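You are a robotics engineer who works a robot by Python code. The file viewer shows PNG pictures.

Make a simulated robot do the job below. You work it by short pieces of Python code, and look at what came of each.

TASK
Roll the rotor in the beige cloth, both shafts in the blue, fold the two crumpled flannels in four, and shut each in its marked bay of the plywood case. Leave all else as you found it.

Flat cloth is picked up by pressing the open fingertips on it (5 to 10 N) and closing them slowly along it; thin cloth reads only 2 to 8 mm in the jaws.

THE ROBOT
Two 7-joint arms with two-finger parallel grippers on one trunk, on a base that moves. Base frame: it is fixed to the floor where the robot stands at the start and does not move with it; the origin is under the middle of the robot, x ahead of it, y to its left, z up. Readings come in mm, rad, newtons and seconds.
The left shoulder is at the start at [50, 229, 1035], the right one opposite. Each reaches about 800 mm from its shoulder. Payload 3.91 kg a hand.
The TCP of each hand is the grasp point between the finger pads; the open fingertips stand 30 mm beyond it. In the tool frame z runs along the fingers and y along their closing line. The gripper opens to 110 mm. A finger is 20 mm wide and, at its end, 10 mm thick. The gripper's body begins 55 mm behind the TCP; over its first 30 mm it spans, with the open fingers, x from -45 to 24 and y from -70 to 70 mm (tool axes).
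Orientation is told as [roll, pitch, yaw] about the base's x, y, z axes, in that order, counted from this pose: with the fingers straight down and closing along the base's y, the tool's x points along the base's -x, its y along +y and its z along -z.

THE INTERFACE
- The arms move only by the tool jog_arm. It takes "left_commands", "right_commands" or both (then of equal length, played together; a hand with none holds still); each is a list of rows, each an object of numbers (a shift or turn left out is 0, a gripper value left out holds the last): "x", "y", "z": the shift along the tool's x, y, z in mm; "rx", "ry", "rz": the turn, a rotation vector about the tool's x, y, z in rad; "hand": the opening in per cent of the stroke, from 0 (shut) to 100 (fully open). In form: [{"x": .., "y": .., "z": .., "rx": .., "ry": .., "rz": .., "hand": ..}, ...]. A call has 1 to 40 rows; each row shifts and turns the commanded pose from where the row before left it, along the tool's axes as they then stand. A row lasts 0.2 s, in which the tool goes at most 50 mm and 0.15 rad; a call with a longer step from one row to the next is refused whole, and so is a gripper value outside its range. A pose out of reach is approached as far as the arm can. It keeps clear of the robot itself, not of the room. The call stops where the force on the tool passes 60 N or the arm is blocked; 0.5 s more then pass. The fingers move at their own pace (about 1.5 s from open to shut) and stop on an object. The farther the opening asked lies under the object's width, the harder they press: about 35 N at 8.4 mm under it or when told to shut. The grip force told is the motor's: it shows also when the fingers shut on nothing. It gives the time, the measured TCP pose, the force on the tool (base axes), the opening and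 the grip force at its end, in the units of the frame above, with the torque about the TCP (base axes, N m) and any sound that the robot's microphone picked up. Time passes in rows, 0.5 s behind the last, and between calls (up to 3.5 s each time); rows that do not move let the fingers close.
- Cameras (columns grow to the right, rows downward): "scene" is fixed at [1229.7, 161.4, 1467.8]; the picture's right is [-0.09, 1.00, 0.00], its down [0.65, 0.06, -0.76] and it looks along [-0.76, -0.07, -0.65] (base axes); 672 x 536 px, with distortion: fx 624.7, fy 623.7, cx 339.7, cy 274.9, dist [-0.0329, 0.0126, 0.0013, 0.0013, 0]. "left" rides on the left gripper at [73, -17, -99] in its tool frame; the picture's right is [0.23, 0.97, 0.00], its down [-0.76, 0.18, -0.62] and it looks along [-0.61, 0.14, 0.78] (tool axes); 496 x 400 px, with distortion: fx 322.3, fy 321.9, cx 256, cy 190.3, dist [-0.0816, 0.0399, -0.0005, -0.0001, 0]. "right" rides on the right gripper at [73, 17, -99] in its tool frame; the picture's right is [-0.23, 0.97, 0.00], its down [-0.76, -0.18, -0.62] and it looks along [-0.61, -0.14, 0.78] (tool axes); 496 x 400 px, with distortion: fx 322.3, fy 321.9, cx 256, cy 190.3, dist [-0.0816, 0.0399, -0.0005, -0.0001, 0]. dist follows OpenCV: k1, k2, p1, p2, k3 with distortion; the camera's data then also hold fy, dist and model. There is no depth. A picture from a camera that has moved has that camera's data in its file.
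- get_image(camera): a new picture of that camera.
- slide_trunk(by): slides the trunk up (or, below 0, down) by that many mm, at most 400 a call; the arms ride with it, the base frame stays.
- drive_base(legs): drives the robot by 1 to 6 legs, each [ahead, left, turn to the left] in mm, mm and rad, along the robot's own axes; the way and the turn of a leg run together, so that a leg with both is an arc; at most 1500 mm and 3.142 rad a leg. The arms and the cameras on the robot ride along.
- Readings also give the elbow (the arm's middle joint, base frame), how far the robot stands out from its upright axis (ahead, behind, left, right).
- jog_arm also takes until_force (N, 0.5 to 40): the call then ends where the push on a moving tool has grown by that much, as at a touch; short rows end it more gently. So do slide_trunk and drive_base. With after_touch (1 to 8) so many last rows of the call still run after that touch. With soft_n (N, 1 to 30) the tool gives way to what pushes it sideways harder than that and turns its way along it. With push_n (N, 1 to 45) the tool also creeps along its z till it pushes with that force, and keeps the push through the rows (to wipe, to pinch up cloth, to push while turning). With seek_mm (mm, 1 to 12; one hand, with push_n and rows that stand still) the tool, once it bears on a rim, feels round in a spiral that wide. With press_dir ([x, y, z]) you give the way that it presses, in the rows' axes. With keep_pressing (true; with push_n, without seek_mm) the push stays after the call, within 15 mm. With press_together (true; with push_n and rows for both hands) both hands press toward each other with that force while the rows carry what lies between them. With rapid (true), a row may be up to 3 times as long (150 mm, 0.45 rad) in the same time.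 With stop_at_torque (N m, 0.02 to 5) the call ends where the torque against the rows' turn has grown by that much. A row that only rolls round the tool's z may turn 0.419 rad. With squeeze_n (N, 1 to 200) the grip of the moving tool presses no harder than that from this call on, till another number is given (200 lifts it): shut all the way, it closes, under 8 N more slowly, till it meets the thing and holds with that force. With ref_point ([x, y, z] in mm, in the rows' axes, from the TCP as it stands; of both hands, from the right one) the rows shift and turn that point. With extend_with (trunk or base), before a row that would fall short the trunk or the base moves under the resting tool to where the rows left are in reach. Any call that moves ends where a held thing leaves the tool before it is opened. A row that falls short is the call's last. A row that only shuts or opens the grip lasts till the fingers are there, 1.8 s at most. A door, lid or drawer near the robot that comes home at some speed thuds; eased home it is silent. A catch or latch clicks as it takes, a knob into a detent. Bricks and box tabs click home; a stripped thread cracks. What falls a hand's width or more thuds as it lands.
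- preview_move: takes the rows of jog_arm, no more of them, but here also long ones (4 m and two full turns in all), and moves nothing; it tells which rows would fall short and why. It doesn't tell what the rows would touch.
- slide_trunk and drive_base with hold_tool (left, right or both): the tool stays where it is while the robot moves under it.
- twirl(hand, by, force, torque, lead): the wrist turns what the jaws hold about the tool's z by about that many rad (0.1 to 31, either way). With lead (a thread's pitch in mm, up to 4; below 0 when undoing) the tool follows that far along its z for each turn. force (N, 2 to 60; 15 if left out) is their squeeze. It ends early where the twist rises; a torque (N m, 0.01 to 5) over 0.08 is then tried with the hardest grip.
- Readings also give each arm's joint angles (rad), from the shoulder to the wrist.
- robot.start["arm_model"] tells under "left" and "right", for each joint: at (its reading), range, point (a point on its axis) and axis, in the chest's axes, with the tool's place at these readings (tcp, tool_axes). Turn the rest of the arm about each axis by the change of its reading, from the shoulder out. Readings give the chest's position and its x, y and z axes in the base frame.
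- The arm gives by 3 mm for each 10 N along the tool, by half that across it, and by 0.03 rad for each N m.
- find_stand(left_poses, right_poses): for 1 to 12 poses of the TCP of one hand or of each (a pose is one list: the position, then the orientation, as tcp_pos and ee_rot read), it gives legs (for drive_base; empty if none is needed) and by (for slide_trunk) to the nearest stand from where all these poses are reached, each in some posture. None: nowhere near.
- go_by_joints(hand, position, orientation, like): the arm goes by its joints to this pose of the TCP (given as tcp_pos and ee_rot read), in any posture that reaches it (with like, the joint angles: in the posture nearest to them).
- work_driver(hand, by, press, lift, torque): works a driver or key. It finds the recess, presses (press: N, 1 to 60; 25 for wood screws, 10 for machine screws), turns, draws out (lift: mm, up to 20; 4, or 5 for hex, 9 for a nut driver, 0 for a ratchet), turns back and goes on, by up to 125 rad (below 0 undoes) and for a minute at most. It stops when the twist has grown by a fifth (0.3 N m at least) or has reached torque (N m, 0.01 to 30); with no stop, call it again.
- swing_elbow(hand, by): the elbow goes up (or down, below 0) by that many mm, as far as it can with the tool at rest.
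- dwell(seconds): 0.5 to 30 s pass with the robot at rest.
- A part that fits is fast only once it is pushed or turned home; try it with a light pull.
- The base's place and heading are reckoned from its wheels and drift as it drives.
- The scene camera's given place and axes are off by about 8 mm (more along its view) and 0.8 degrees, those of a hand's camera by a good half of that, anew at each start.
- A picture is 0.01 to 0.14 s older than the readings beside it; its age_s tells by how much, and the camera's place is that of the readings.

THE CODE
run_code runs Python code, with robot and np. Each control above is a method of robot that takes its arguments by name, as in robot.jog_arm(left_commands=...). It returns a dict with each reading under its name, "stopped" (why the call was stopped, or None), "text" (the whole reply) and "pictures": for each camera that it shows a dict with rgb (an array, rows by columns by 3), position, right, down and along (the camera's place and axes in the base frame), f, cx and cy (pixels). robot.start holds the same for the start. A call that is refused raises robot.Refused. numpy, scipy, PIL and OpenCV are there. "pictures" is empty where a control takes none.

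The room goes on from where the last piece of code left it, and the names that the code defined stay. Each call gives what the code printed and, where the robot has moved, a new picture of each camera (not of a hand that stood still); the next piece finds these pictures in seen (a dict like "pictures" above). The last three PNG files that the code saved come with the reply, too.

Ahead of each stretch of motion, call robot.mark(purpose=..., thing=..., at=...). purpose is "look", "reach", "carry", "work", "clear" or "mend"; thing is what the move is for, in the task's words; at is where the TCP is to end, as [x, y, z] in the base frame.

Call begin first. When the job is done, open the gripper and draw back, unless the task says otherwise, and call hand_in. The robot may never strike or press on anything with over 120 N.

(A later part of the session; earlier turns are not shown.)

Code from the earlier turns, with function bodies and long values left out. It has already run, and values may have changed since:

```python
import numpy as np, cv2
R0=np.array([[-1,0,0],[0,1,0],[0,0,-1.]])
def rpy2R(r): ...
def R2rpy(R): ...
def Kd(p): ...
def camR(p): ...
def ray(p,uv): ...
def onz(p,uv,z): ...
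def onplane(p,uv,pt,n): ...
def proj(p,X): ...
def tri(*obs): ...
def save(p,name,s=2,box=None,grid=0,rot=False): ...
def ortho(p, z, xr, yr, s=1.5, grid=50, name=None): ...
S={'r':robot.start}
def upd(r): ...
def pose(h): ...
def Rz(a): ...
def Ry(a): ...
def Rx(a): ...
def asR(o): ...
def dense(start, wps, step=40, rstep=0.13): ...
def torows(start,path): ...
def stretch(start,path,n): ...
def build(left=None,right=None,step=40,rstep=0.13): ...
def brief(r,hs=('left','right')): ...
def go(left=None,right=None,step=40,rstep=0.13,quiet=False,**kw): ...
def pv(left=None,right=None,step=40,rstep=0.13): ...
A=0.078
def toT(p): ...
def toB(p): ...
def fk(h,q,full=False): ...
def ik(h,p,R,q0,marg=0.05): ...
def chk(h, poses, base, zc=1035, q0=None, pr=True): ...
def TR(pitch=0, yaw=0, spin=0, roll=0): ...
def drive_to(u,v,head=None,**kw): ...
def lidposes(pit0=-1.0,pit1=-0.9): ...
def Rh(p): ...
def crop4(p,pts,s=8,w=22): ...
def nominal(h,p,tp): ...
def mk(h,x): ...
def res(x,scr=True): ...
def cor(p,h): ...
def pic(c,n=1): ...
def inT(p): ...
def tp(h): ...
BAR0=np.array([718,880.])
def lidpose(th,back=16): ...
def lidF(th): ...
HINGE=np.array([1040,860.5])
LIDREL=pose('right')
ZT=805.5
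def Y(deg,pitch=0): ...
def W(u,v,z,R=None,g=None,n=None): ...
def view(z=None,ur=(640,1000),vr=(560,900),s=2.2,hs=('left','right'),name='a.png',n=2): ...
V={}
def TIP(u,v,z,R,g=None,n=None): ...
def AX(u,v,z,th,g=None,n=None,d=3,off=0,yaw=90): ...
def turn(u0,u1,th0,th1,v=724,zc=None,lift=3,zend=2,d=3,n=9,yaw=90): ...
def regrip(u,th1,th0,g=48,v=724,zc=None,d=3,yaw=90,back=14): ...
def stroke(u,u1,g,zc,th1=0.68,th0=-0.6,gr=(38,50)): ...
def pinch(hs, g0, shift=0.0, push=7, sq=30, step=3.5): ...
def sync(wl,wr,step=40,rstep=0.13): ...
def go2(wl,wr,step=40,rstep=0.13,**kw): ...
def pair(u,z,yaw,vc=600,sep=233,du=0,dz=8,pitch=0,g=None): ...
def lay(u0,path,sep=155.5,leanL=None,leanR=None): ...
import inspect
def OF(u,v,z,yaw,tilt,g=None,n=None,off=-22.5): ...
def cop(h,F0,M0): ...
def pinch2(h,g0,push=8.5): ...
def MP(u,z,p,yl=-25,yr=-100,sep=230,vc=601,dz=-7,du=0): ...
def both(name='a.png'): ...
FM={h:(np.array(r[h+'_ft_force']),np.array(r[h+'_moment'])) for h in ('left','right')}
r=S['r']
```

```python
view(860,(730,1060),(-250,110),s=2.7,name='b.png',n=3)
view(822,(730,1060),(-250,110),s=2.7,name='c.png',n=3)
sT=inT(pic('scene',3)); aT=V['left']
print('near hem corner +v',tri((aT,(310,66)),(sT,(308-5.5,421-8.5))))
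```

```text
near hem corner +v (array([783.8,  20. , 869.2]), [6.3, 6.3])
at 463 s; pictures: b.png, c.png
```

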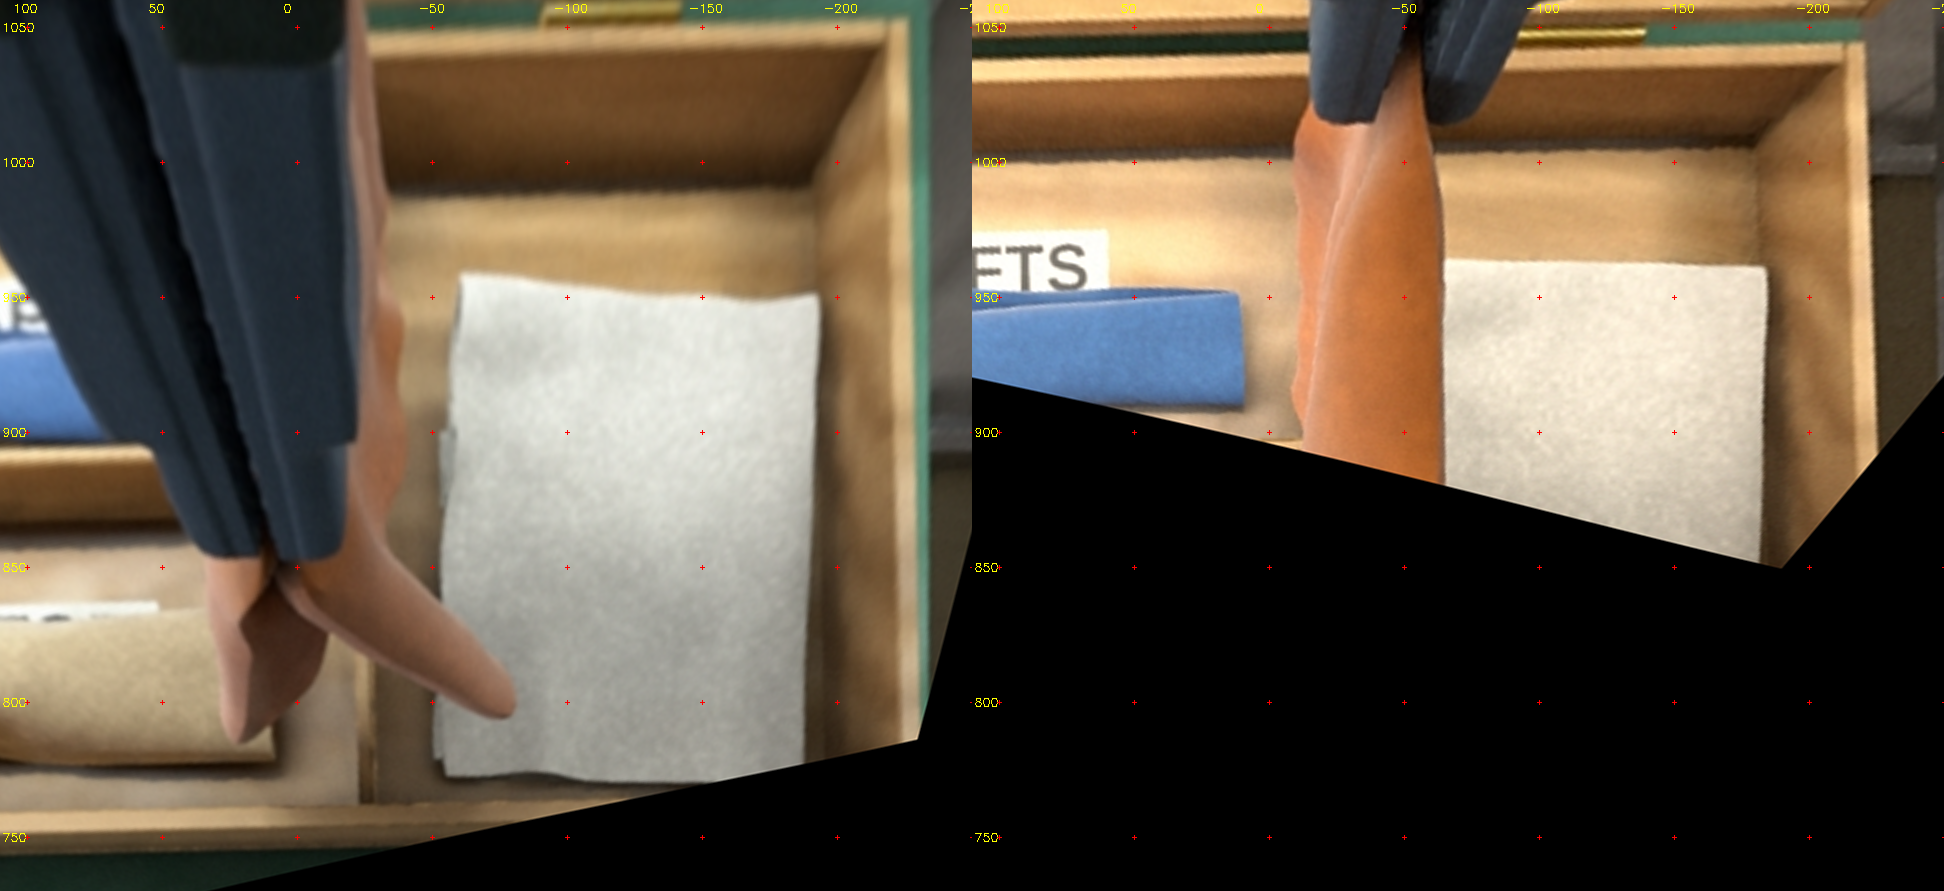

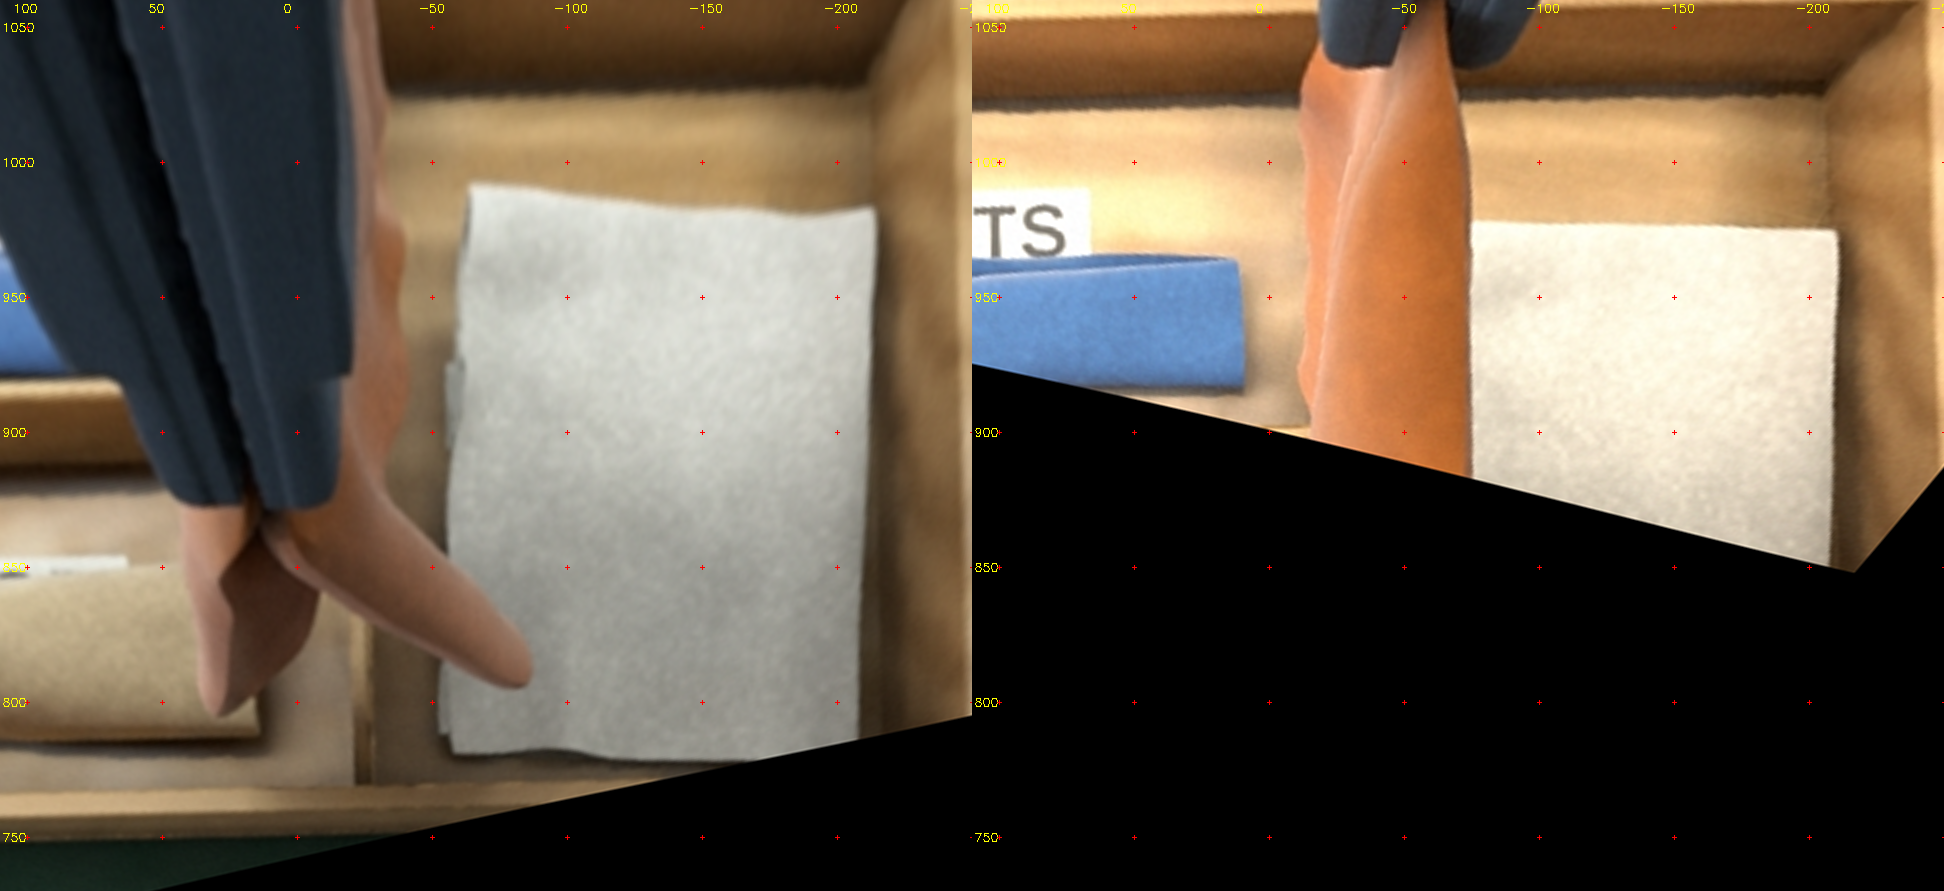

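```python
path=[(48,1012),(44,984),(12,970),(-25,965),(-62,950),(-103,915)]
wl,wr=lay(806,path,sep=155.3,leanL=[0,0,0,0,0,0],leanR=[0,0.05,0.1,0.15,0.15,0.15])
path2=[(-143,878),(-168,853),(-181,839)]
wl2,wr2=lay(806,path2,sep=155.3,leanL=[0.02,0.04,0.04],leanR=[0.15,0.13,0.12])
L,Rr=sync(wl+wl2,wr+wr2,20); t=pv(L,Rr,49.9,0.1499)
if 'every row is in reach' in t['text']:
    robot.mark(purpose='carry',thing='orange flannel',at=list(map(float,wl2[-1][0])))
    r=go2(wl,wr,20)
    both(); save(pic('scene',3),'s.png',4,box=(60,330,360,536))
```

```text
rows 21 | right hand would fall short: row 3, 4 (row 3: joint 2 at its end (1 is at the shoulder); short by 4.0 mm and 0.0 rad; another posture of the arm reaches the last pose; with extend_with the robot looks for a place from which the rows are in reach)
at 463 s; pictures: scene
```

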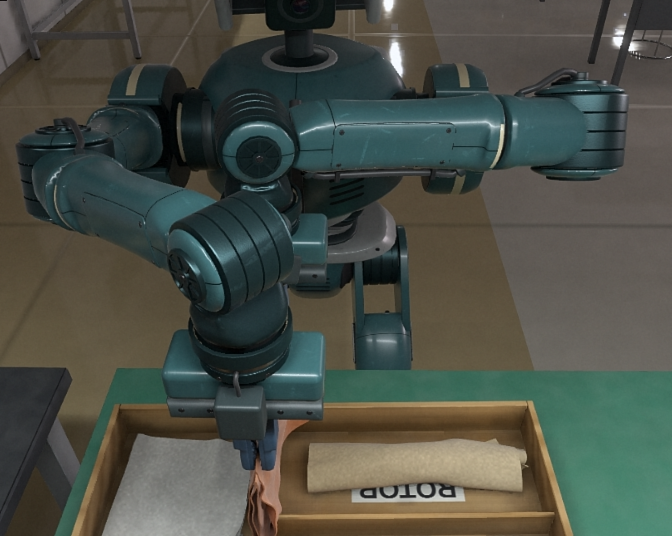

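```python
wl,wr=lay(806,path,sep=155.3,leanL=[0,0,0,0,0,0],leanR=[0.15]*6)
L,Rr=sync(wl+wl2,wr+wr2,20); t=pv(L,Rr,49.9,0.1499)
if 'every row is in reach' in t['text']:
    robot.mark(purpose='carry',thing='orange flannel',at=list(map(float,wl2[-1][0])))
    r=go2(wl,wr,20)
    both(); save(pic('scene',3),'s.png',4,box=(60,330,360,536))
```

```text
rows 21 | every row is in reach
sep [155, 155, 155, 155, 155, 155, 155, 155, 155, 155, 155, 155, 155, 155, 155]
t 466.4 stopped: None base [378.9, 22.7, 0.079] chest [379.4, 21.2, 1061.6]
  left [812.7, -40.4, 945.9] [0.004, 0.004, 0.077] F [0.4, -0.1, 0.0] M [0.02, 0.0, -0.01] gap 2.0 32.1 elb [709.1, 240.9, 1149.0] q [1.866, -0.052, -1.696, 1.335, -1.248, 1.51, -1.785]
  right [966.9, -32.9, 943.2] [0.153, 0.0, 0.077] F [0.2, -0.1, -0.1] M [-0.03, 0.05, -0.01] gap 4.4 35.1 elb [749.0, -265.1, 1100.0] q [1.698, 0.342, -1.566, 1.07, -1.374, 1.567, -2.402]
  >> left joints allow a turn about the tool's z of: [1.222, -5.236]
  >> right joints allow a turn about the tool's z of: [5.585, -0.524]
at 467 s; pictures: scene, right, left, a.png, s.png
```

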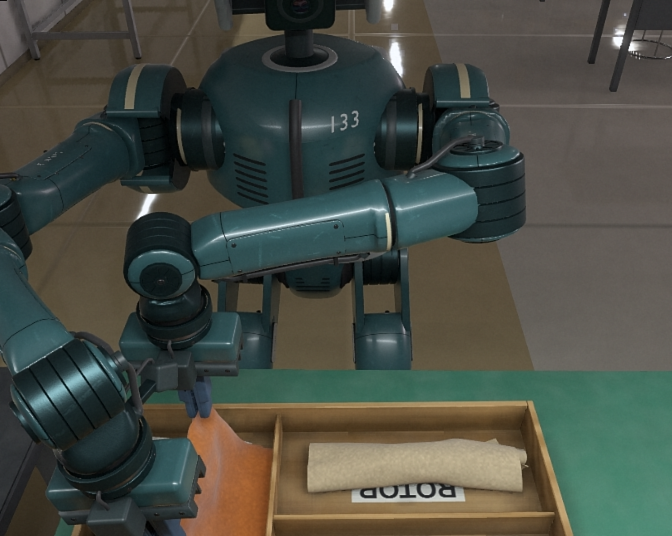

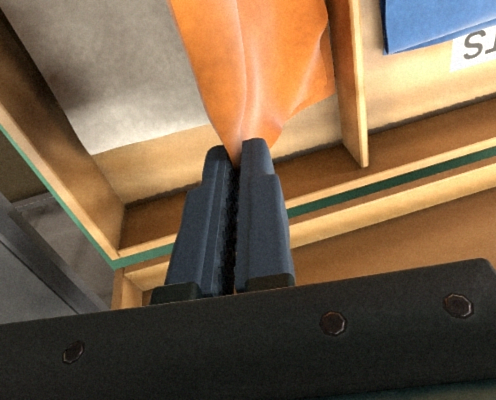

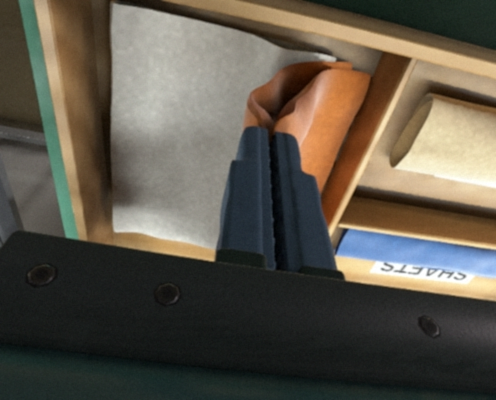

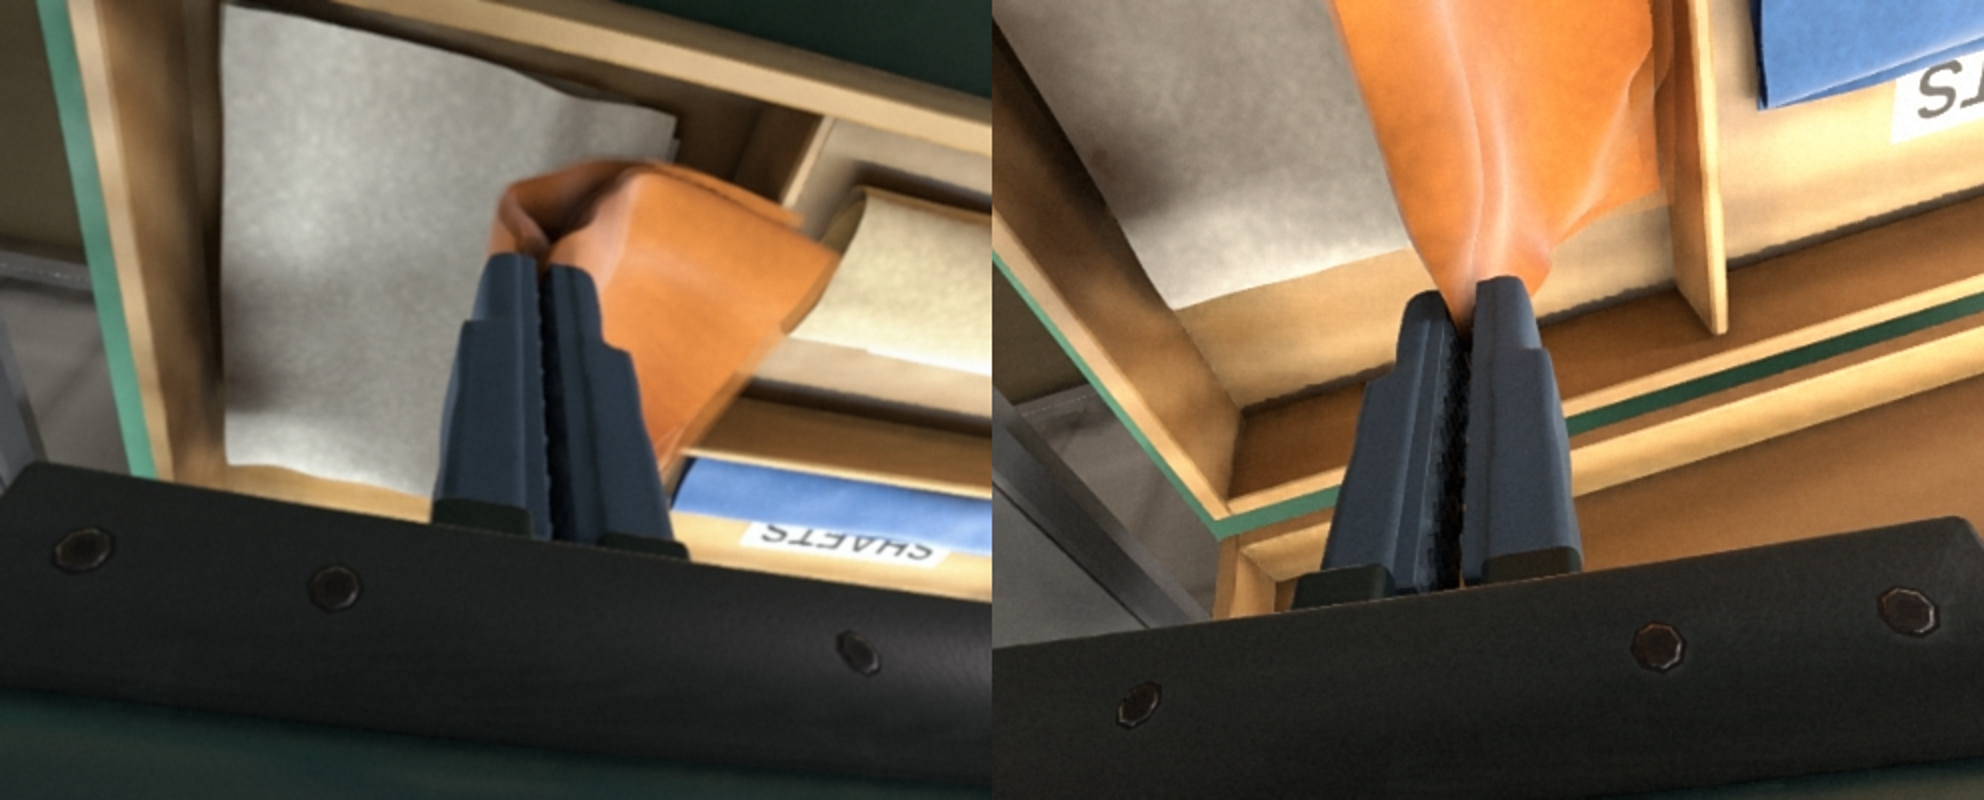

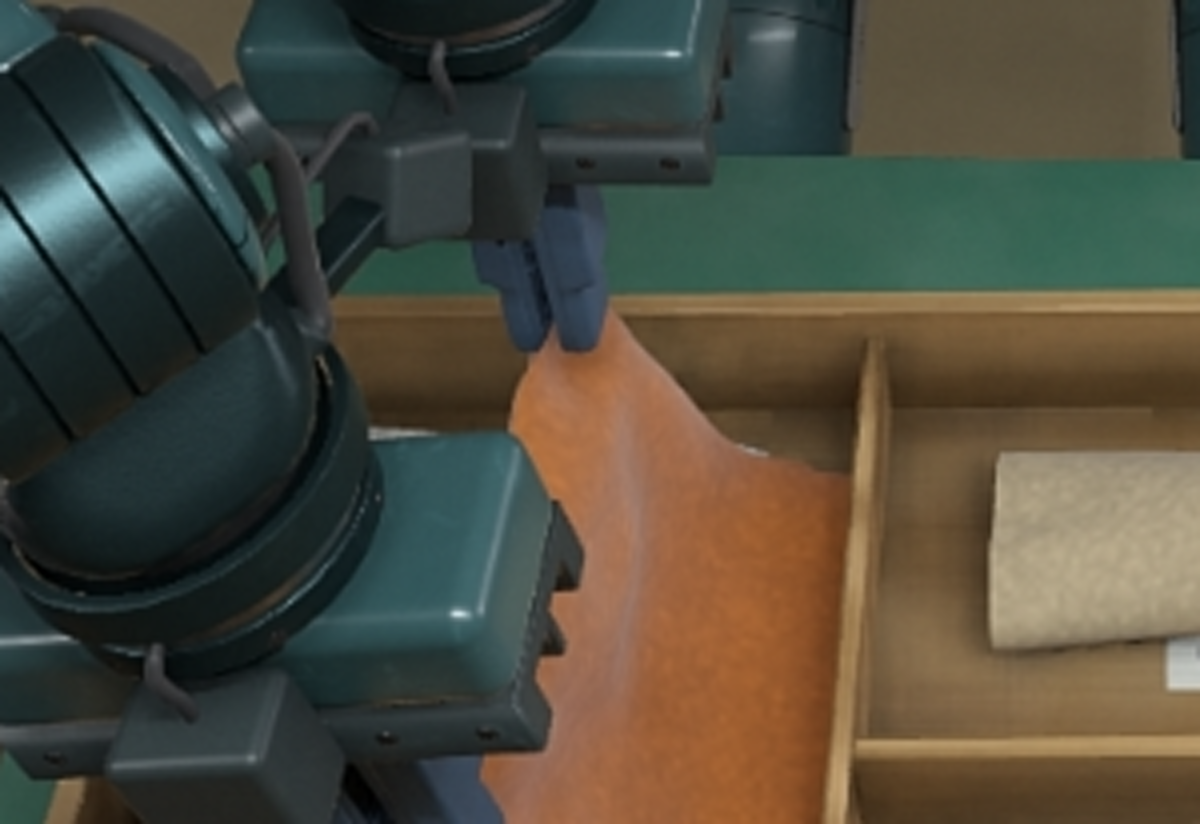

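```python
wl2,_=lay(806,[(-141,880),(-166,855),(-184,836)],sep=155.3,leanL=[0.02,0.04,0.04],leanR=[0.15,0.13,0.12])
_,wr2=lay(806,[(-139,880),(-162,855),(-179,836)],sep=155.3,leanL=[0.02,0.04,0.04],leanR=[0.15,0.2,0.25])
L,Rr=sync(wl2,wr2,18); t=pv(L,Rr,49.9,0.1499)
if 'every row is in reach' in t['text']:
    r=go2(wl2,wr2,18)
    view(830,(740,1040),(-240,10),s=3.5,name='b.png',n=2); both()
```

```text
rows 7 | every row is in reach
sep [154, 155, 155, 155, 155, 155, 155]
t 468.6 stopped: None base [378.9, 22.7, 0.079] chest [379.2, 21.2, 1061.6]
  left [817.9, -121.3, 867.4] [0.035, -0.007, 0.079] F [0.4, 0.0, 0.1] M [0.02, -0.03, 0.0] gap 2.0 31.1 elb [700.0, 146.0, 1096.1] q [1.709, -0.368, -1.791, 0.977, -1.326, 1.456, -1.827]
  right [973.2, -111.4, 865.1] [0.246, 0.0, 0.076] F [-0.2, 0.1, 0.6] M [-0.02, 0.06, 0.01] gap 4.4 34.9 elb [731.0, -330.0, 1054.0] q [1.541, 0.565, -1.559, 1.164, -1.388, 1.419, -2.557]
  >> left joints allow a turn about the tool's z of: [1.047, -4.887]
  >> right joints allow a turn about the tool's z of: [5.76, -0.349]
at 469 s; pictures: scene, right, left, b.png, a.png
```

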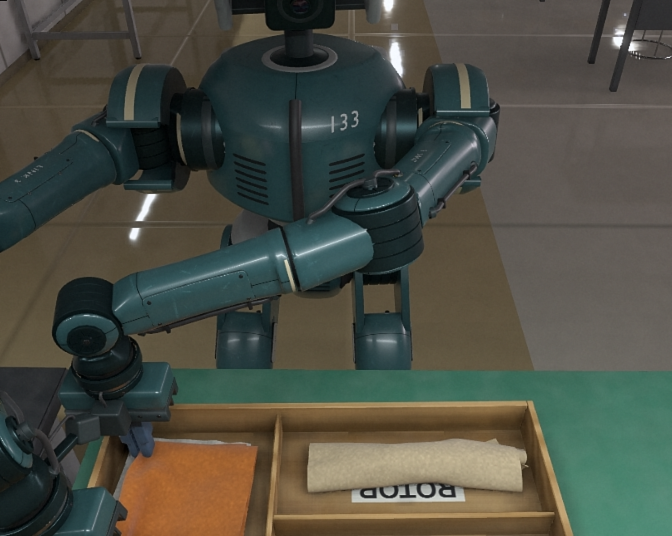

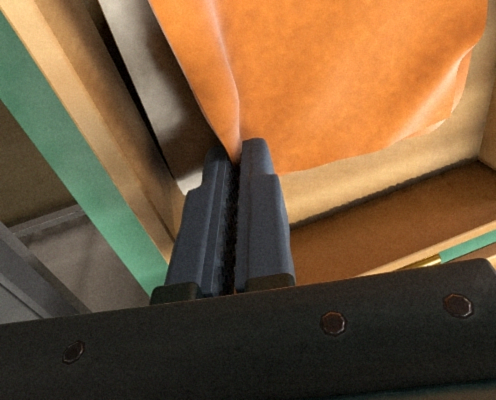

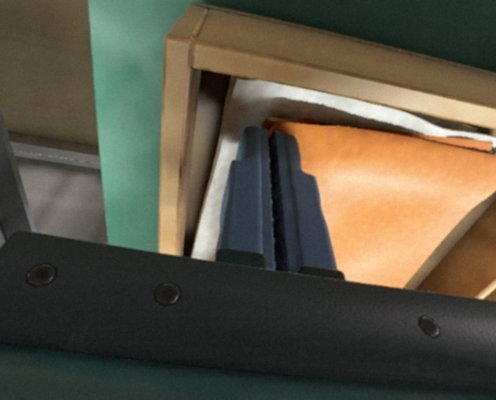

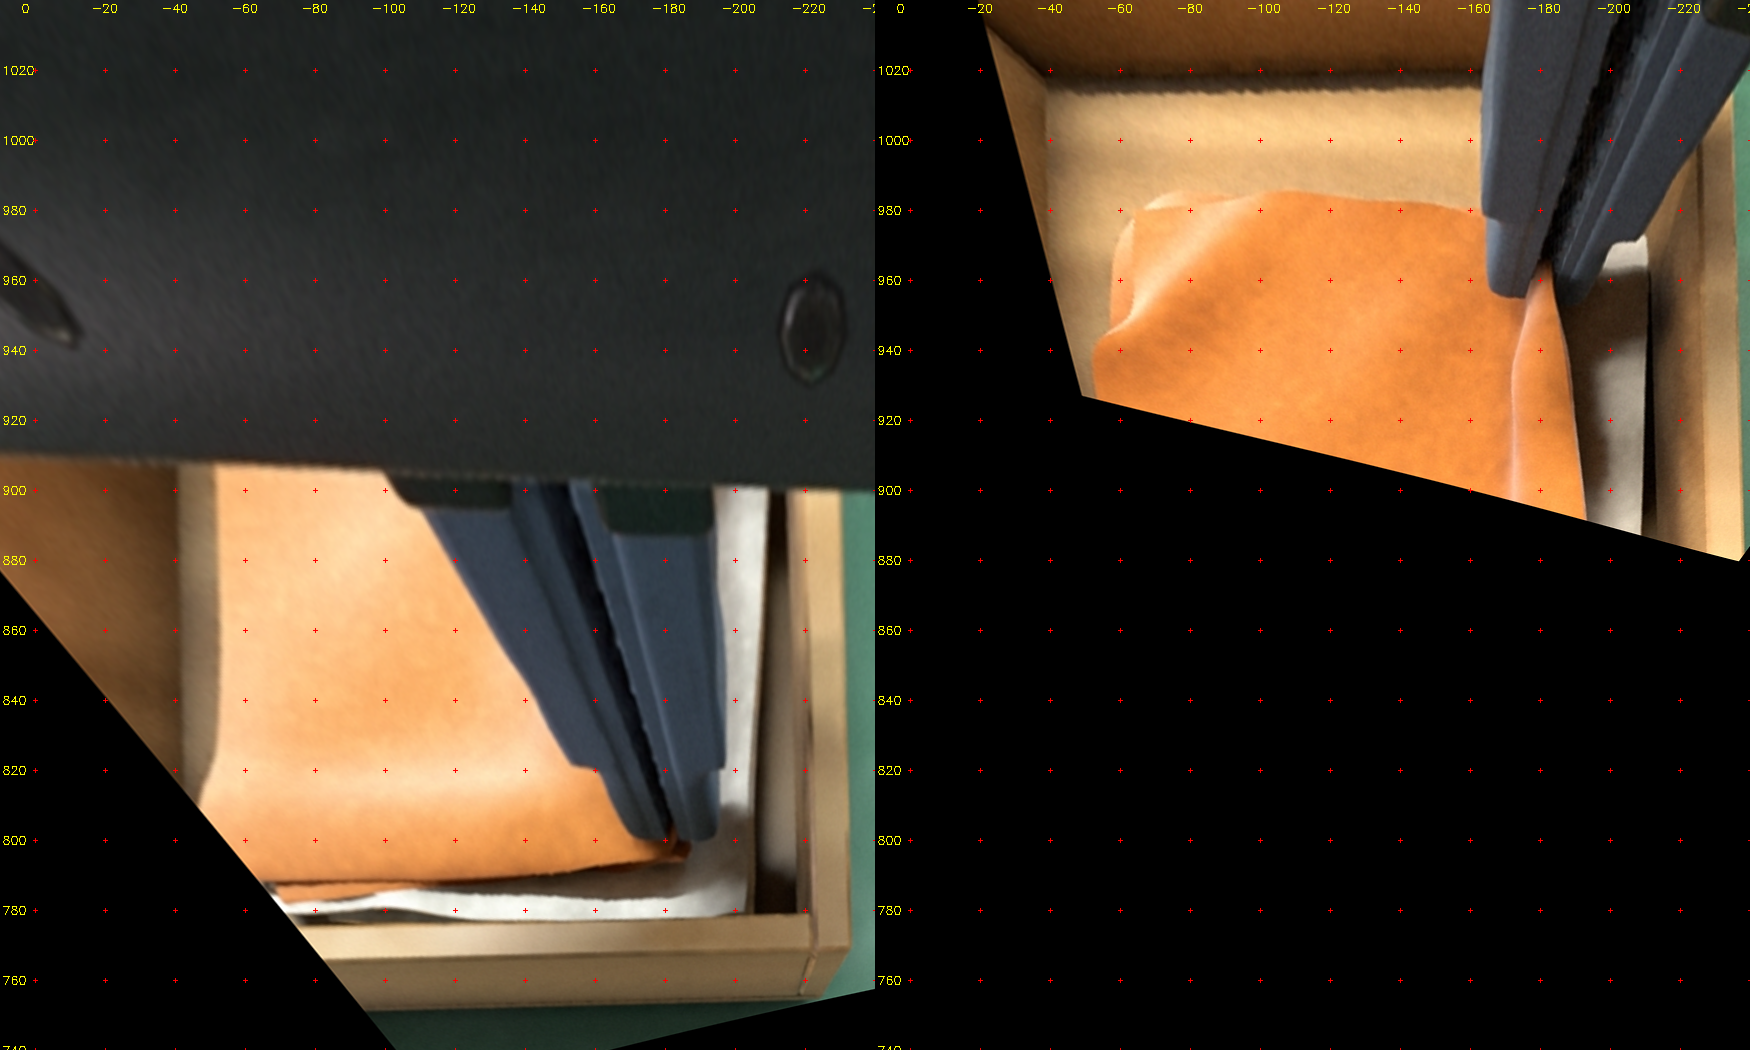

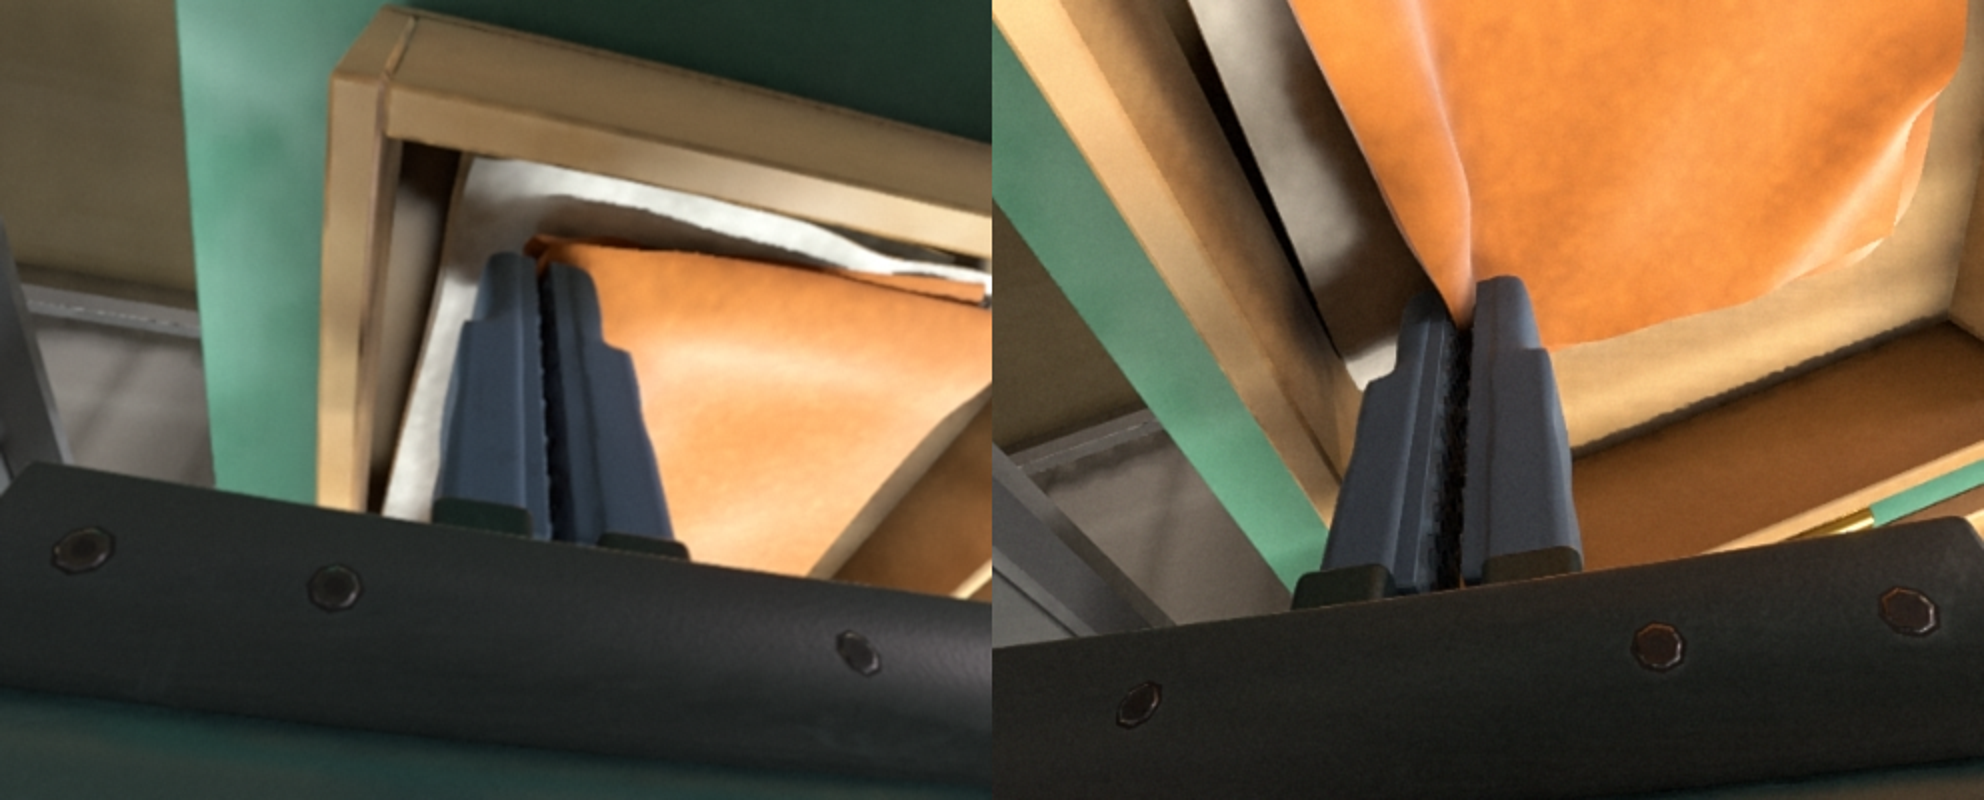

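```python
robot.mark(purpose='clear',thing='orange flannel',at=list(map(float,toB([780,-20,1010]))))
RL,RR=pose('left')[1],pose('right')[1]; tl,tr=tp('left'),tp('right')
r=upd(robot.jog_arm(left_commands=[{'hand':13},{}],right_commands=[{'hand':15},{}])); print(r['stopped'],r['left_finger_gap'],r['right_finger_gap'])
wl=[W(tl[0],tl[1],900,RL),W(795,-150,960,Y(0)),W(775,-20,1015,Y(0))]
wr=[W(tr[0],tr[1]-6,898,RR),W(958,-170,960,Rz(A)@Rx(0.15)@R0),W(940,-140,1020,Y(0))]
L,Rr=sync(wl,wr,30); t=pv(L,Rr,49.9,0.1499)
r=go2(wl,wr,30)
view(830,(740,1040),(-240,10),s=3.5,name='b.png',n=3); both()
```

```text
None 13.9 16.7
rows 10 | every row is in reach
sep [155, 155, 158, 161, 164, 168, 174, 182, 192, 204]
t 471.8 stopped: None base [378.9, 22.7, 0.079] chest [379.4, 21.0, 1061.3]
  left [774.4, 39.9, 1015.7] [0.005, 0.0, 0.075] F [0.2, -0.3, -0.3] M [0.03, 0.0, 0.0] gap 13.9 0.0 elb [687.1, 325.8, 1184.1] q [1.984, 0.229, -1.592, 1.639, -1.164, 1.62, -1.731]
  right [947.8, -67.0, 1020.4] [0.004, 0.0, 0.078] F [0.4, -0.5, 0.2] M [0.08, 0.04, 0.0] gap 16.7 0.2 elb [738.0, -273.0, 1147.0] q [1.866, 0.368, -1.588, 1.112, -1.36, 1.768, -2.379]
  >> left joints allow a turn about the tool's z of: [1.222, -5.411]
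  >> right joints allow a turn about the tool's z of: [5.585, -0.524]
at 472 s; pictures: scene, right, left, b.png, a.png
```

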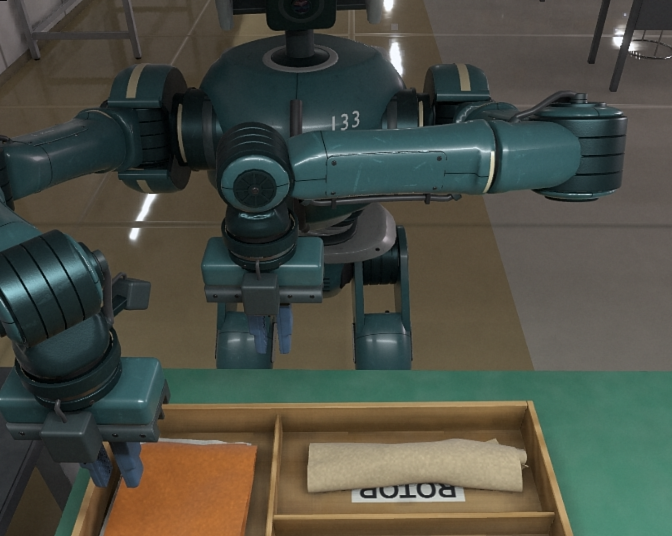

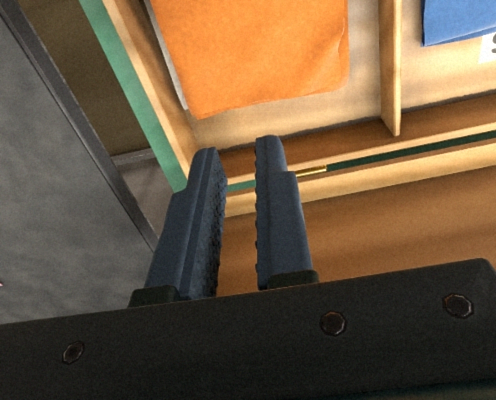

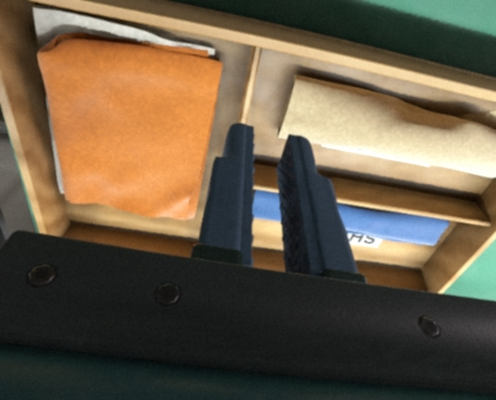

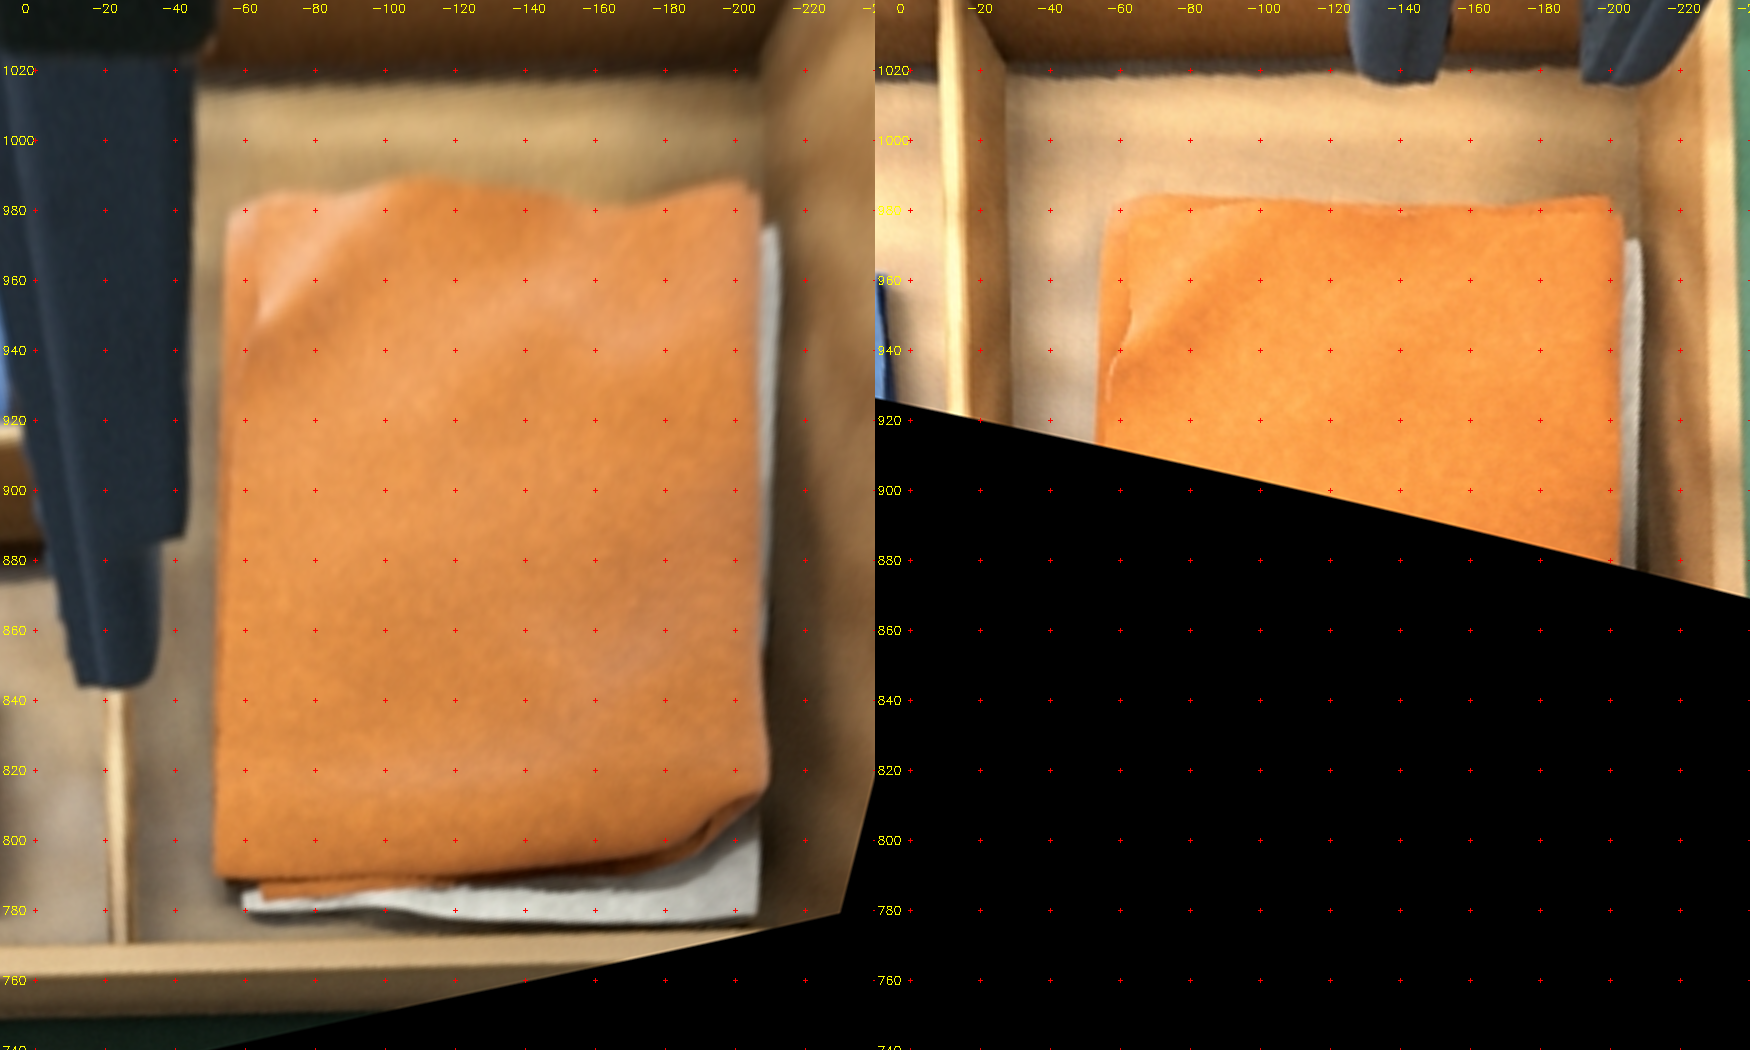

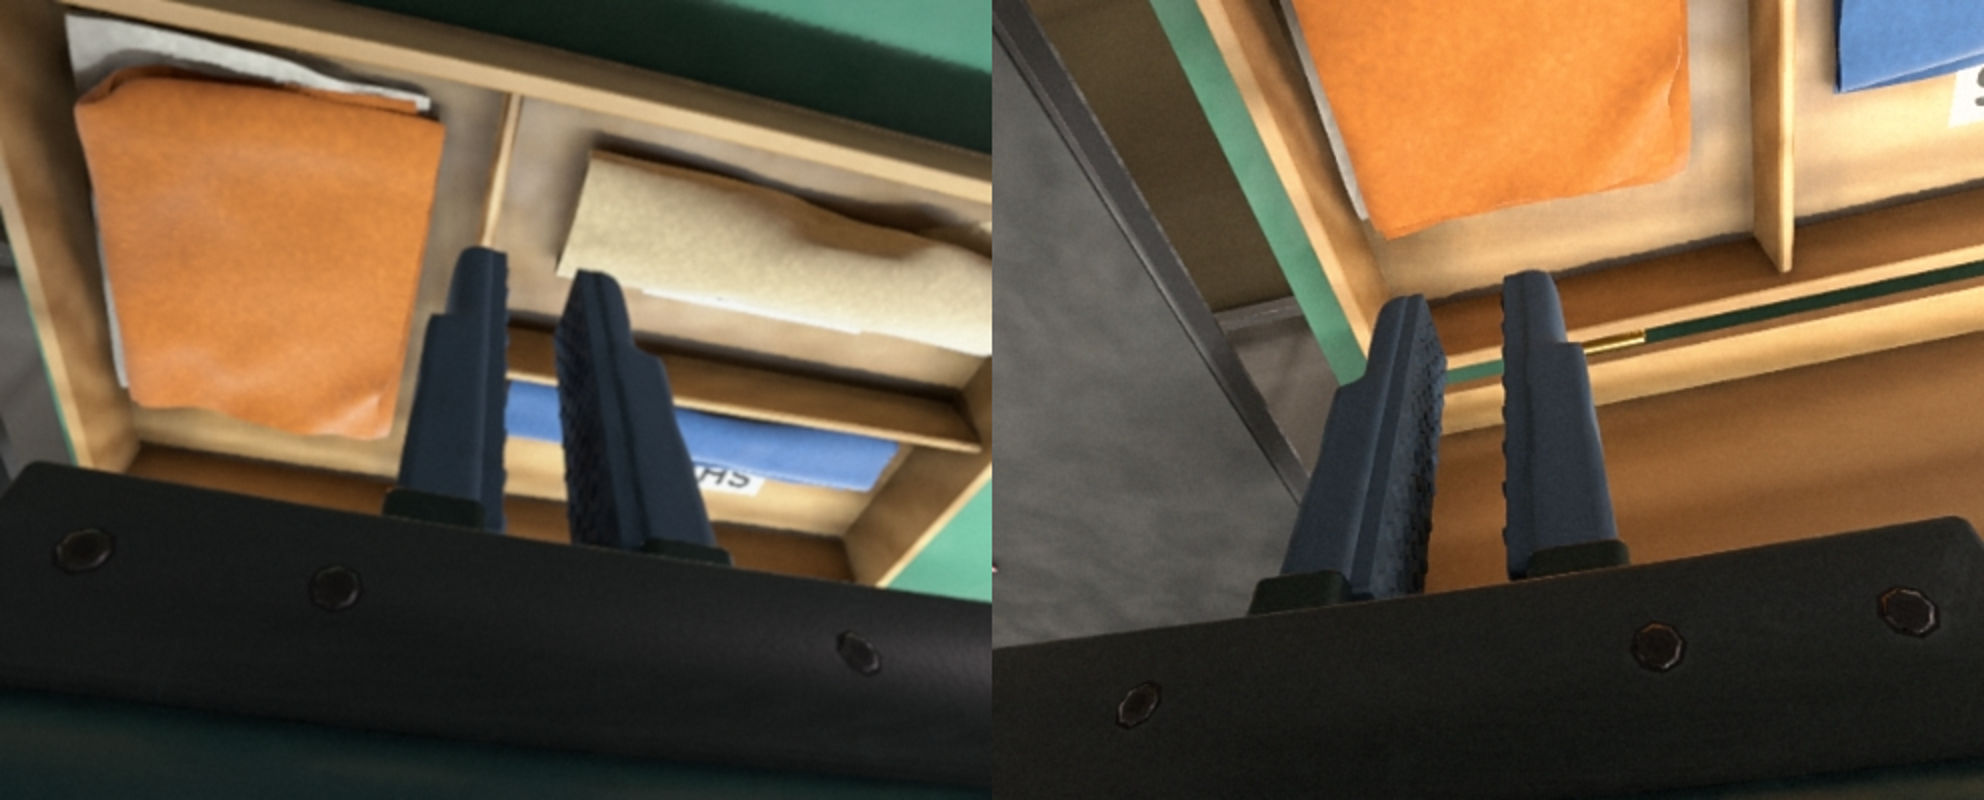

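```python
print(BAR0,HINGE,np.round(Rz(-A)@Rh(-0.9),2),np.round(Rz(-A)@Rh(-1.19),2),sep='\n')
print(LIDREL)
ths=np.radians([102,90,75,60,45,30,15,0])
ps=[lidpose(t) for t in ths]
for p,R in ps: print(toT(p).round(0))
print(S['r']['robot x, y, heading'],S['r']['right_joint angles'],S['r']['left_joint angles'])
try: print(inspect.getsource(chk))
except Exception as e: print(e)
p0,R0_=ps[0]
app=(p0-80*R0_[:,2],R0_,24,None)
t=pv(right=[W(930,-90,1100,Y(-35,-0.5)),app]+[(p,R,None,None) for p,R in ps],step=49,rstep=0.149)
print(t['text'])
```

```text
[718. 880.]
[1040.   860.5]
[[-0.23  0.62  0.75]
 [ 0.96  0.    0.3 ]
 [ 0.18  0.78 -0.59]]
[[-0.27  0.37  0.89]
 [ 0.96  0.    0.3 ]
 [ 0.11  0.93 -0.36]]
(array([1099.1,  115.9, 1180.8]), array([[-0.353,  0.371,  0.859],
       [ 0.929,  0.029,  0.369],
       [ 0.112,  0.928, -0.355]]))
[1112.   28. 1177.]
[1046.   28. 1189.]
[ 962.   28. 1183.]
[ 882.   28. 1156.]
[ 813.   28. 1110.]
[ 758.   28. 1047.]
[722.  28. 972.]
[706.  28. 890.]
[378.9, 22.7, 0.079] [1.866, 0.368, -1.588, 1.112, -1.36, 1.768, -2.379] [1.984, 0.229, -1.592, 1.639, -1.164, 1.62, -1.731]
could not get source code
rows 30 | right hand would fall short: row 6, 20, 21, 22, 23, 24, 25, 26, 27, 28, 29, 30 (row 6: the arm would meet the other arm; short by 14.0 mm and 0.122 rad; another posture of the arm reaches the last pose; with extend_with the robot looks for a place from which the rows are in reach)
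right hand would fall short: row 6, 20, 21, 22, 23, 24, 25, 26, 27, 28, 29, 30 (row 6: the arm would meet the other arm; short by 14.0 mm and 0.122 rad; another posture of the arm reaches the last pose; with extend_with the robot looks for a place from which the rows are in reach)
at 472 s; pictures: scene
```

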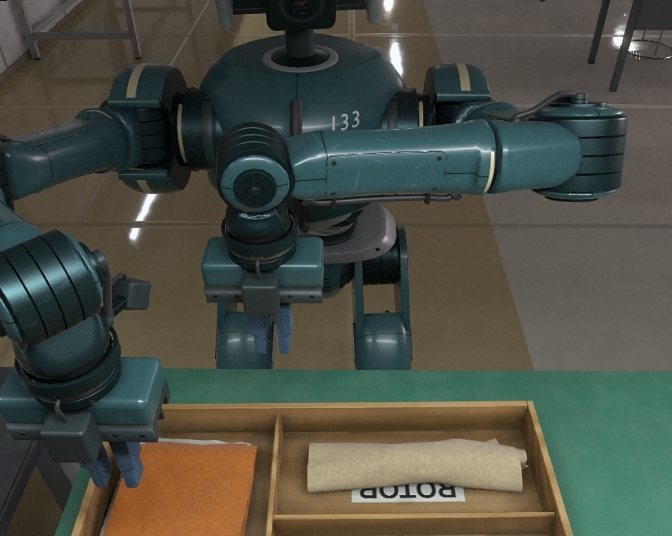

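```python
def Rh2(p,s): return Y(-90,p)@Ry(s)
H2=np.array([1043.,861.]); D0=np.array([-322.,19.5]); VB=33.
def lid2(deg,back=16,pe=-0.45,s=0.35):
    th=np.radians(deg); c,sn=np.cos(th),np.sin(th)
    u=H2[0]+D0[0]*c+D0[1]*sn; z=H2[1]-D0[0]*sn+D0[1]*c
    R=Rh2(pe+(-1.22-pe)*deg/102,s); return toB([u,VB,z])-back*R[:,2],R
for pe,s in ((-0.45,0.3),(-0.45,0.42),(-0.6,0.42)):
    ps=[lid2(d,pe=pe,s=s) for d in (102,90,75,60,45,30,15,0)]
    p0,R0_=ps[0]; pe_,Re=ps[-1]
    wr=[W(935,-130,1075,Y(-25,-0.3)),W(960,-70,1160,Y(-60,-0.8)),(p0-80*R0_[:,2],R0_,None,None)]+[(p,R,None,None) for p,R in ps]+[(pe_-60*Re[:,2],Re,None,None)]
    wl=[W(735,150,1030,Y(0)),W(690,300,1035,Y(10)),W(660,400,1035,Y(20))]+[W(660,400,1035,Y(20))]*9
    L,Rr=sync(wl,wr,49,0.149); print(pe,s,end=' '); t=pv(L,Rr,49.9,0.1499)
```

```text
-0.45 0.3 rows 33 | left hand would fall short: row 14, 15 (row 14: joint 1, 6 at its end (1 is at the shoulder); short by 8.0 mm and 0.017 rad; another posture of the arm reaches the last pose; with extend_with the robot looks for a place from which the rows are in reach)
-0.45 0.42 rows 33 | left hand would fall short: row 14, 15 (row 14: joint 1, 6 at its end (1 is at the shoulder); short by 8.0 mm and 0.017 rad; another posture of the arm reaches the last pose; with extend_with the robot looks for a place from which the rows are in reach)
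-0.6 0.42 rows 33 | left hand would fall short: row 14, 15 (row 14: joint 1, 6 at its end (1 is at the shoulder); short by 8.0 mm and 0.017 rad; another posture of the arm reaches the last pose; with extend_with the robot looks for a place from which the rows are in reach)
right hand would fall short: row 33 (row 33: joint 4 at its end (1 is at the shoulder); short by 6.0 mm and 0.0 rad; the last pose is in reach with the trunk moved by -50.0 mm; with extend_with the robot looks for a place from which the rows are in reach)
at 472 s; pictures: scene
```

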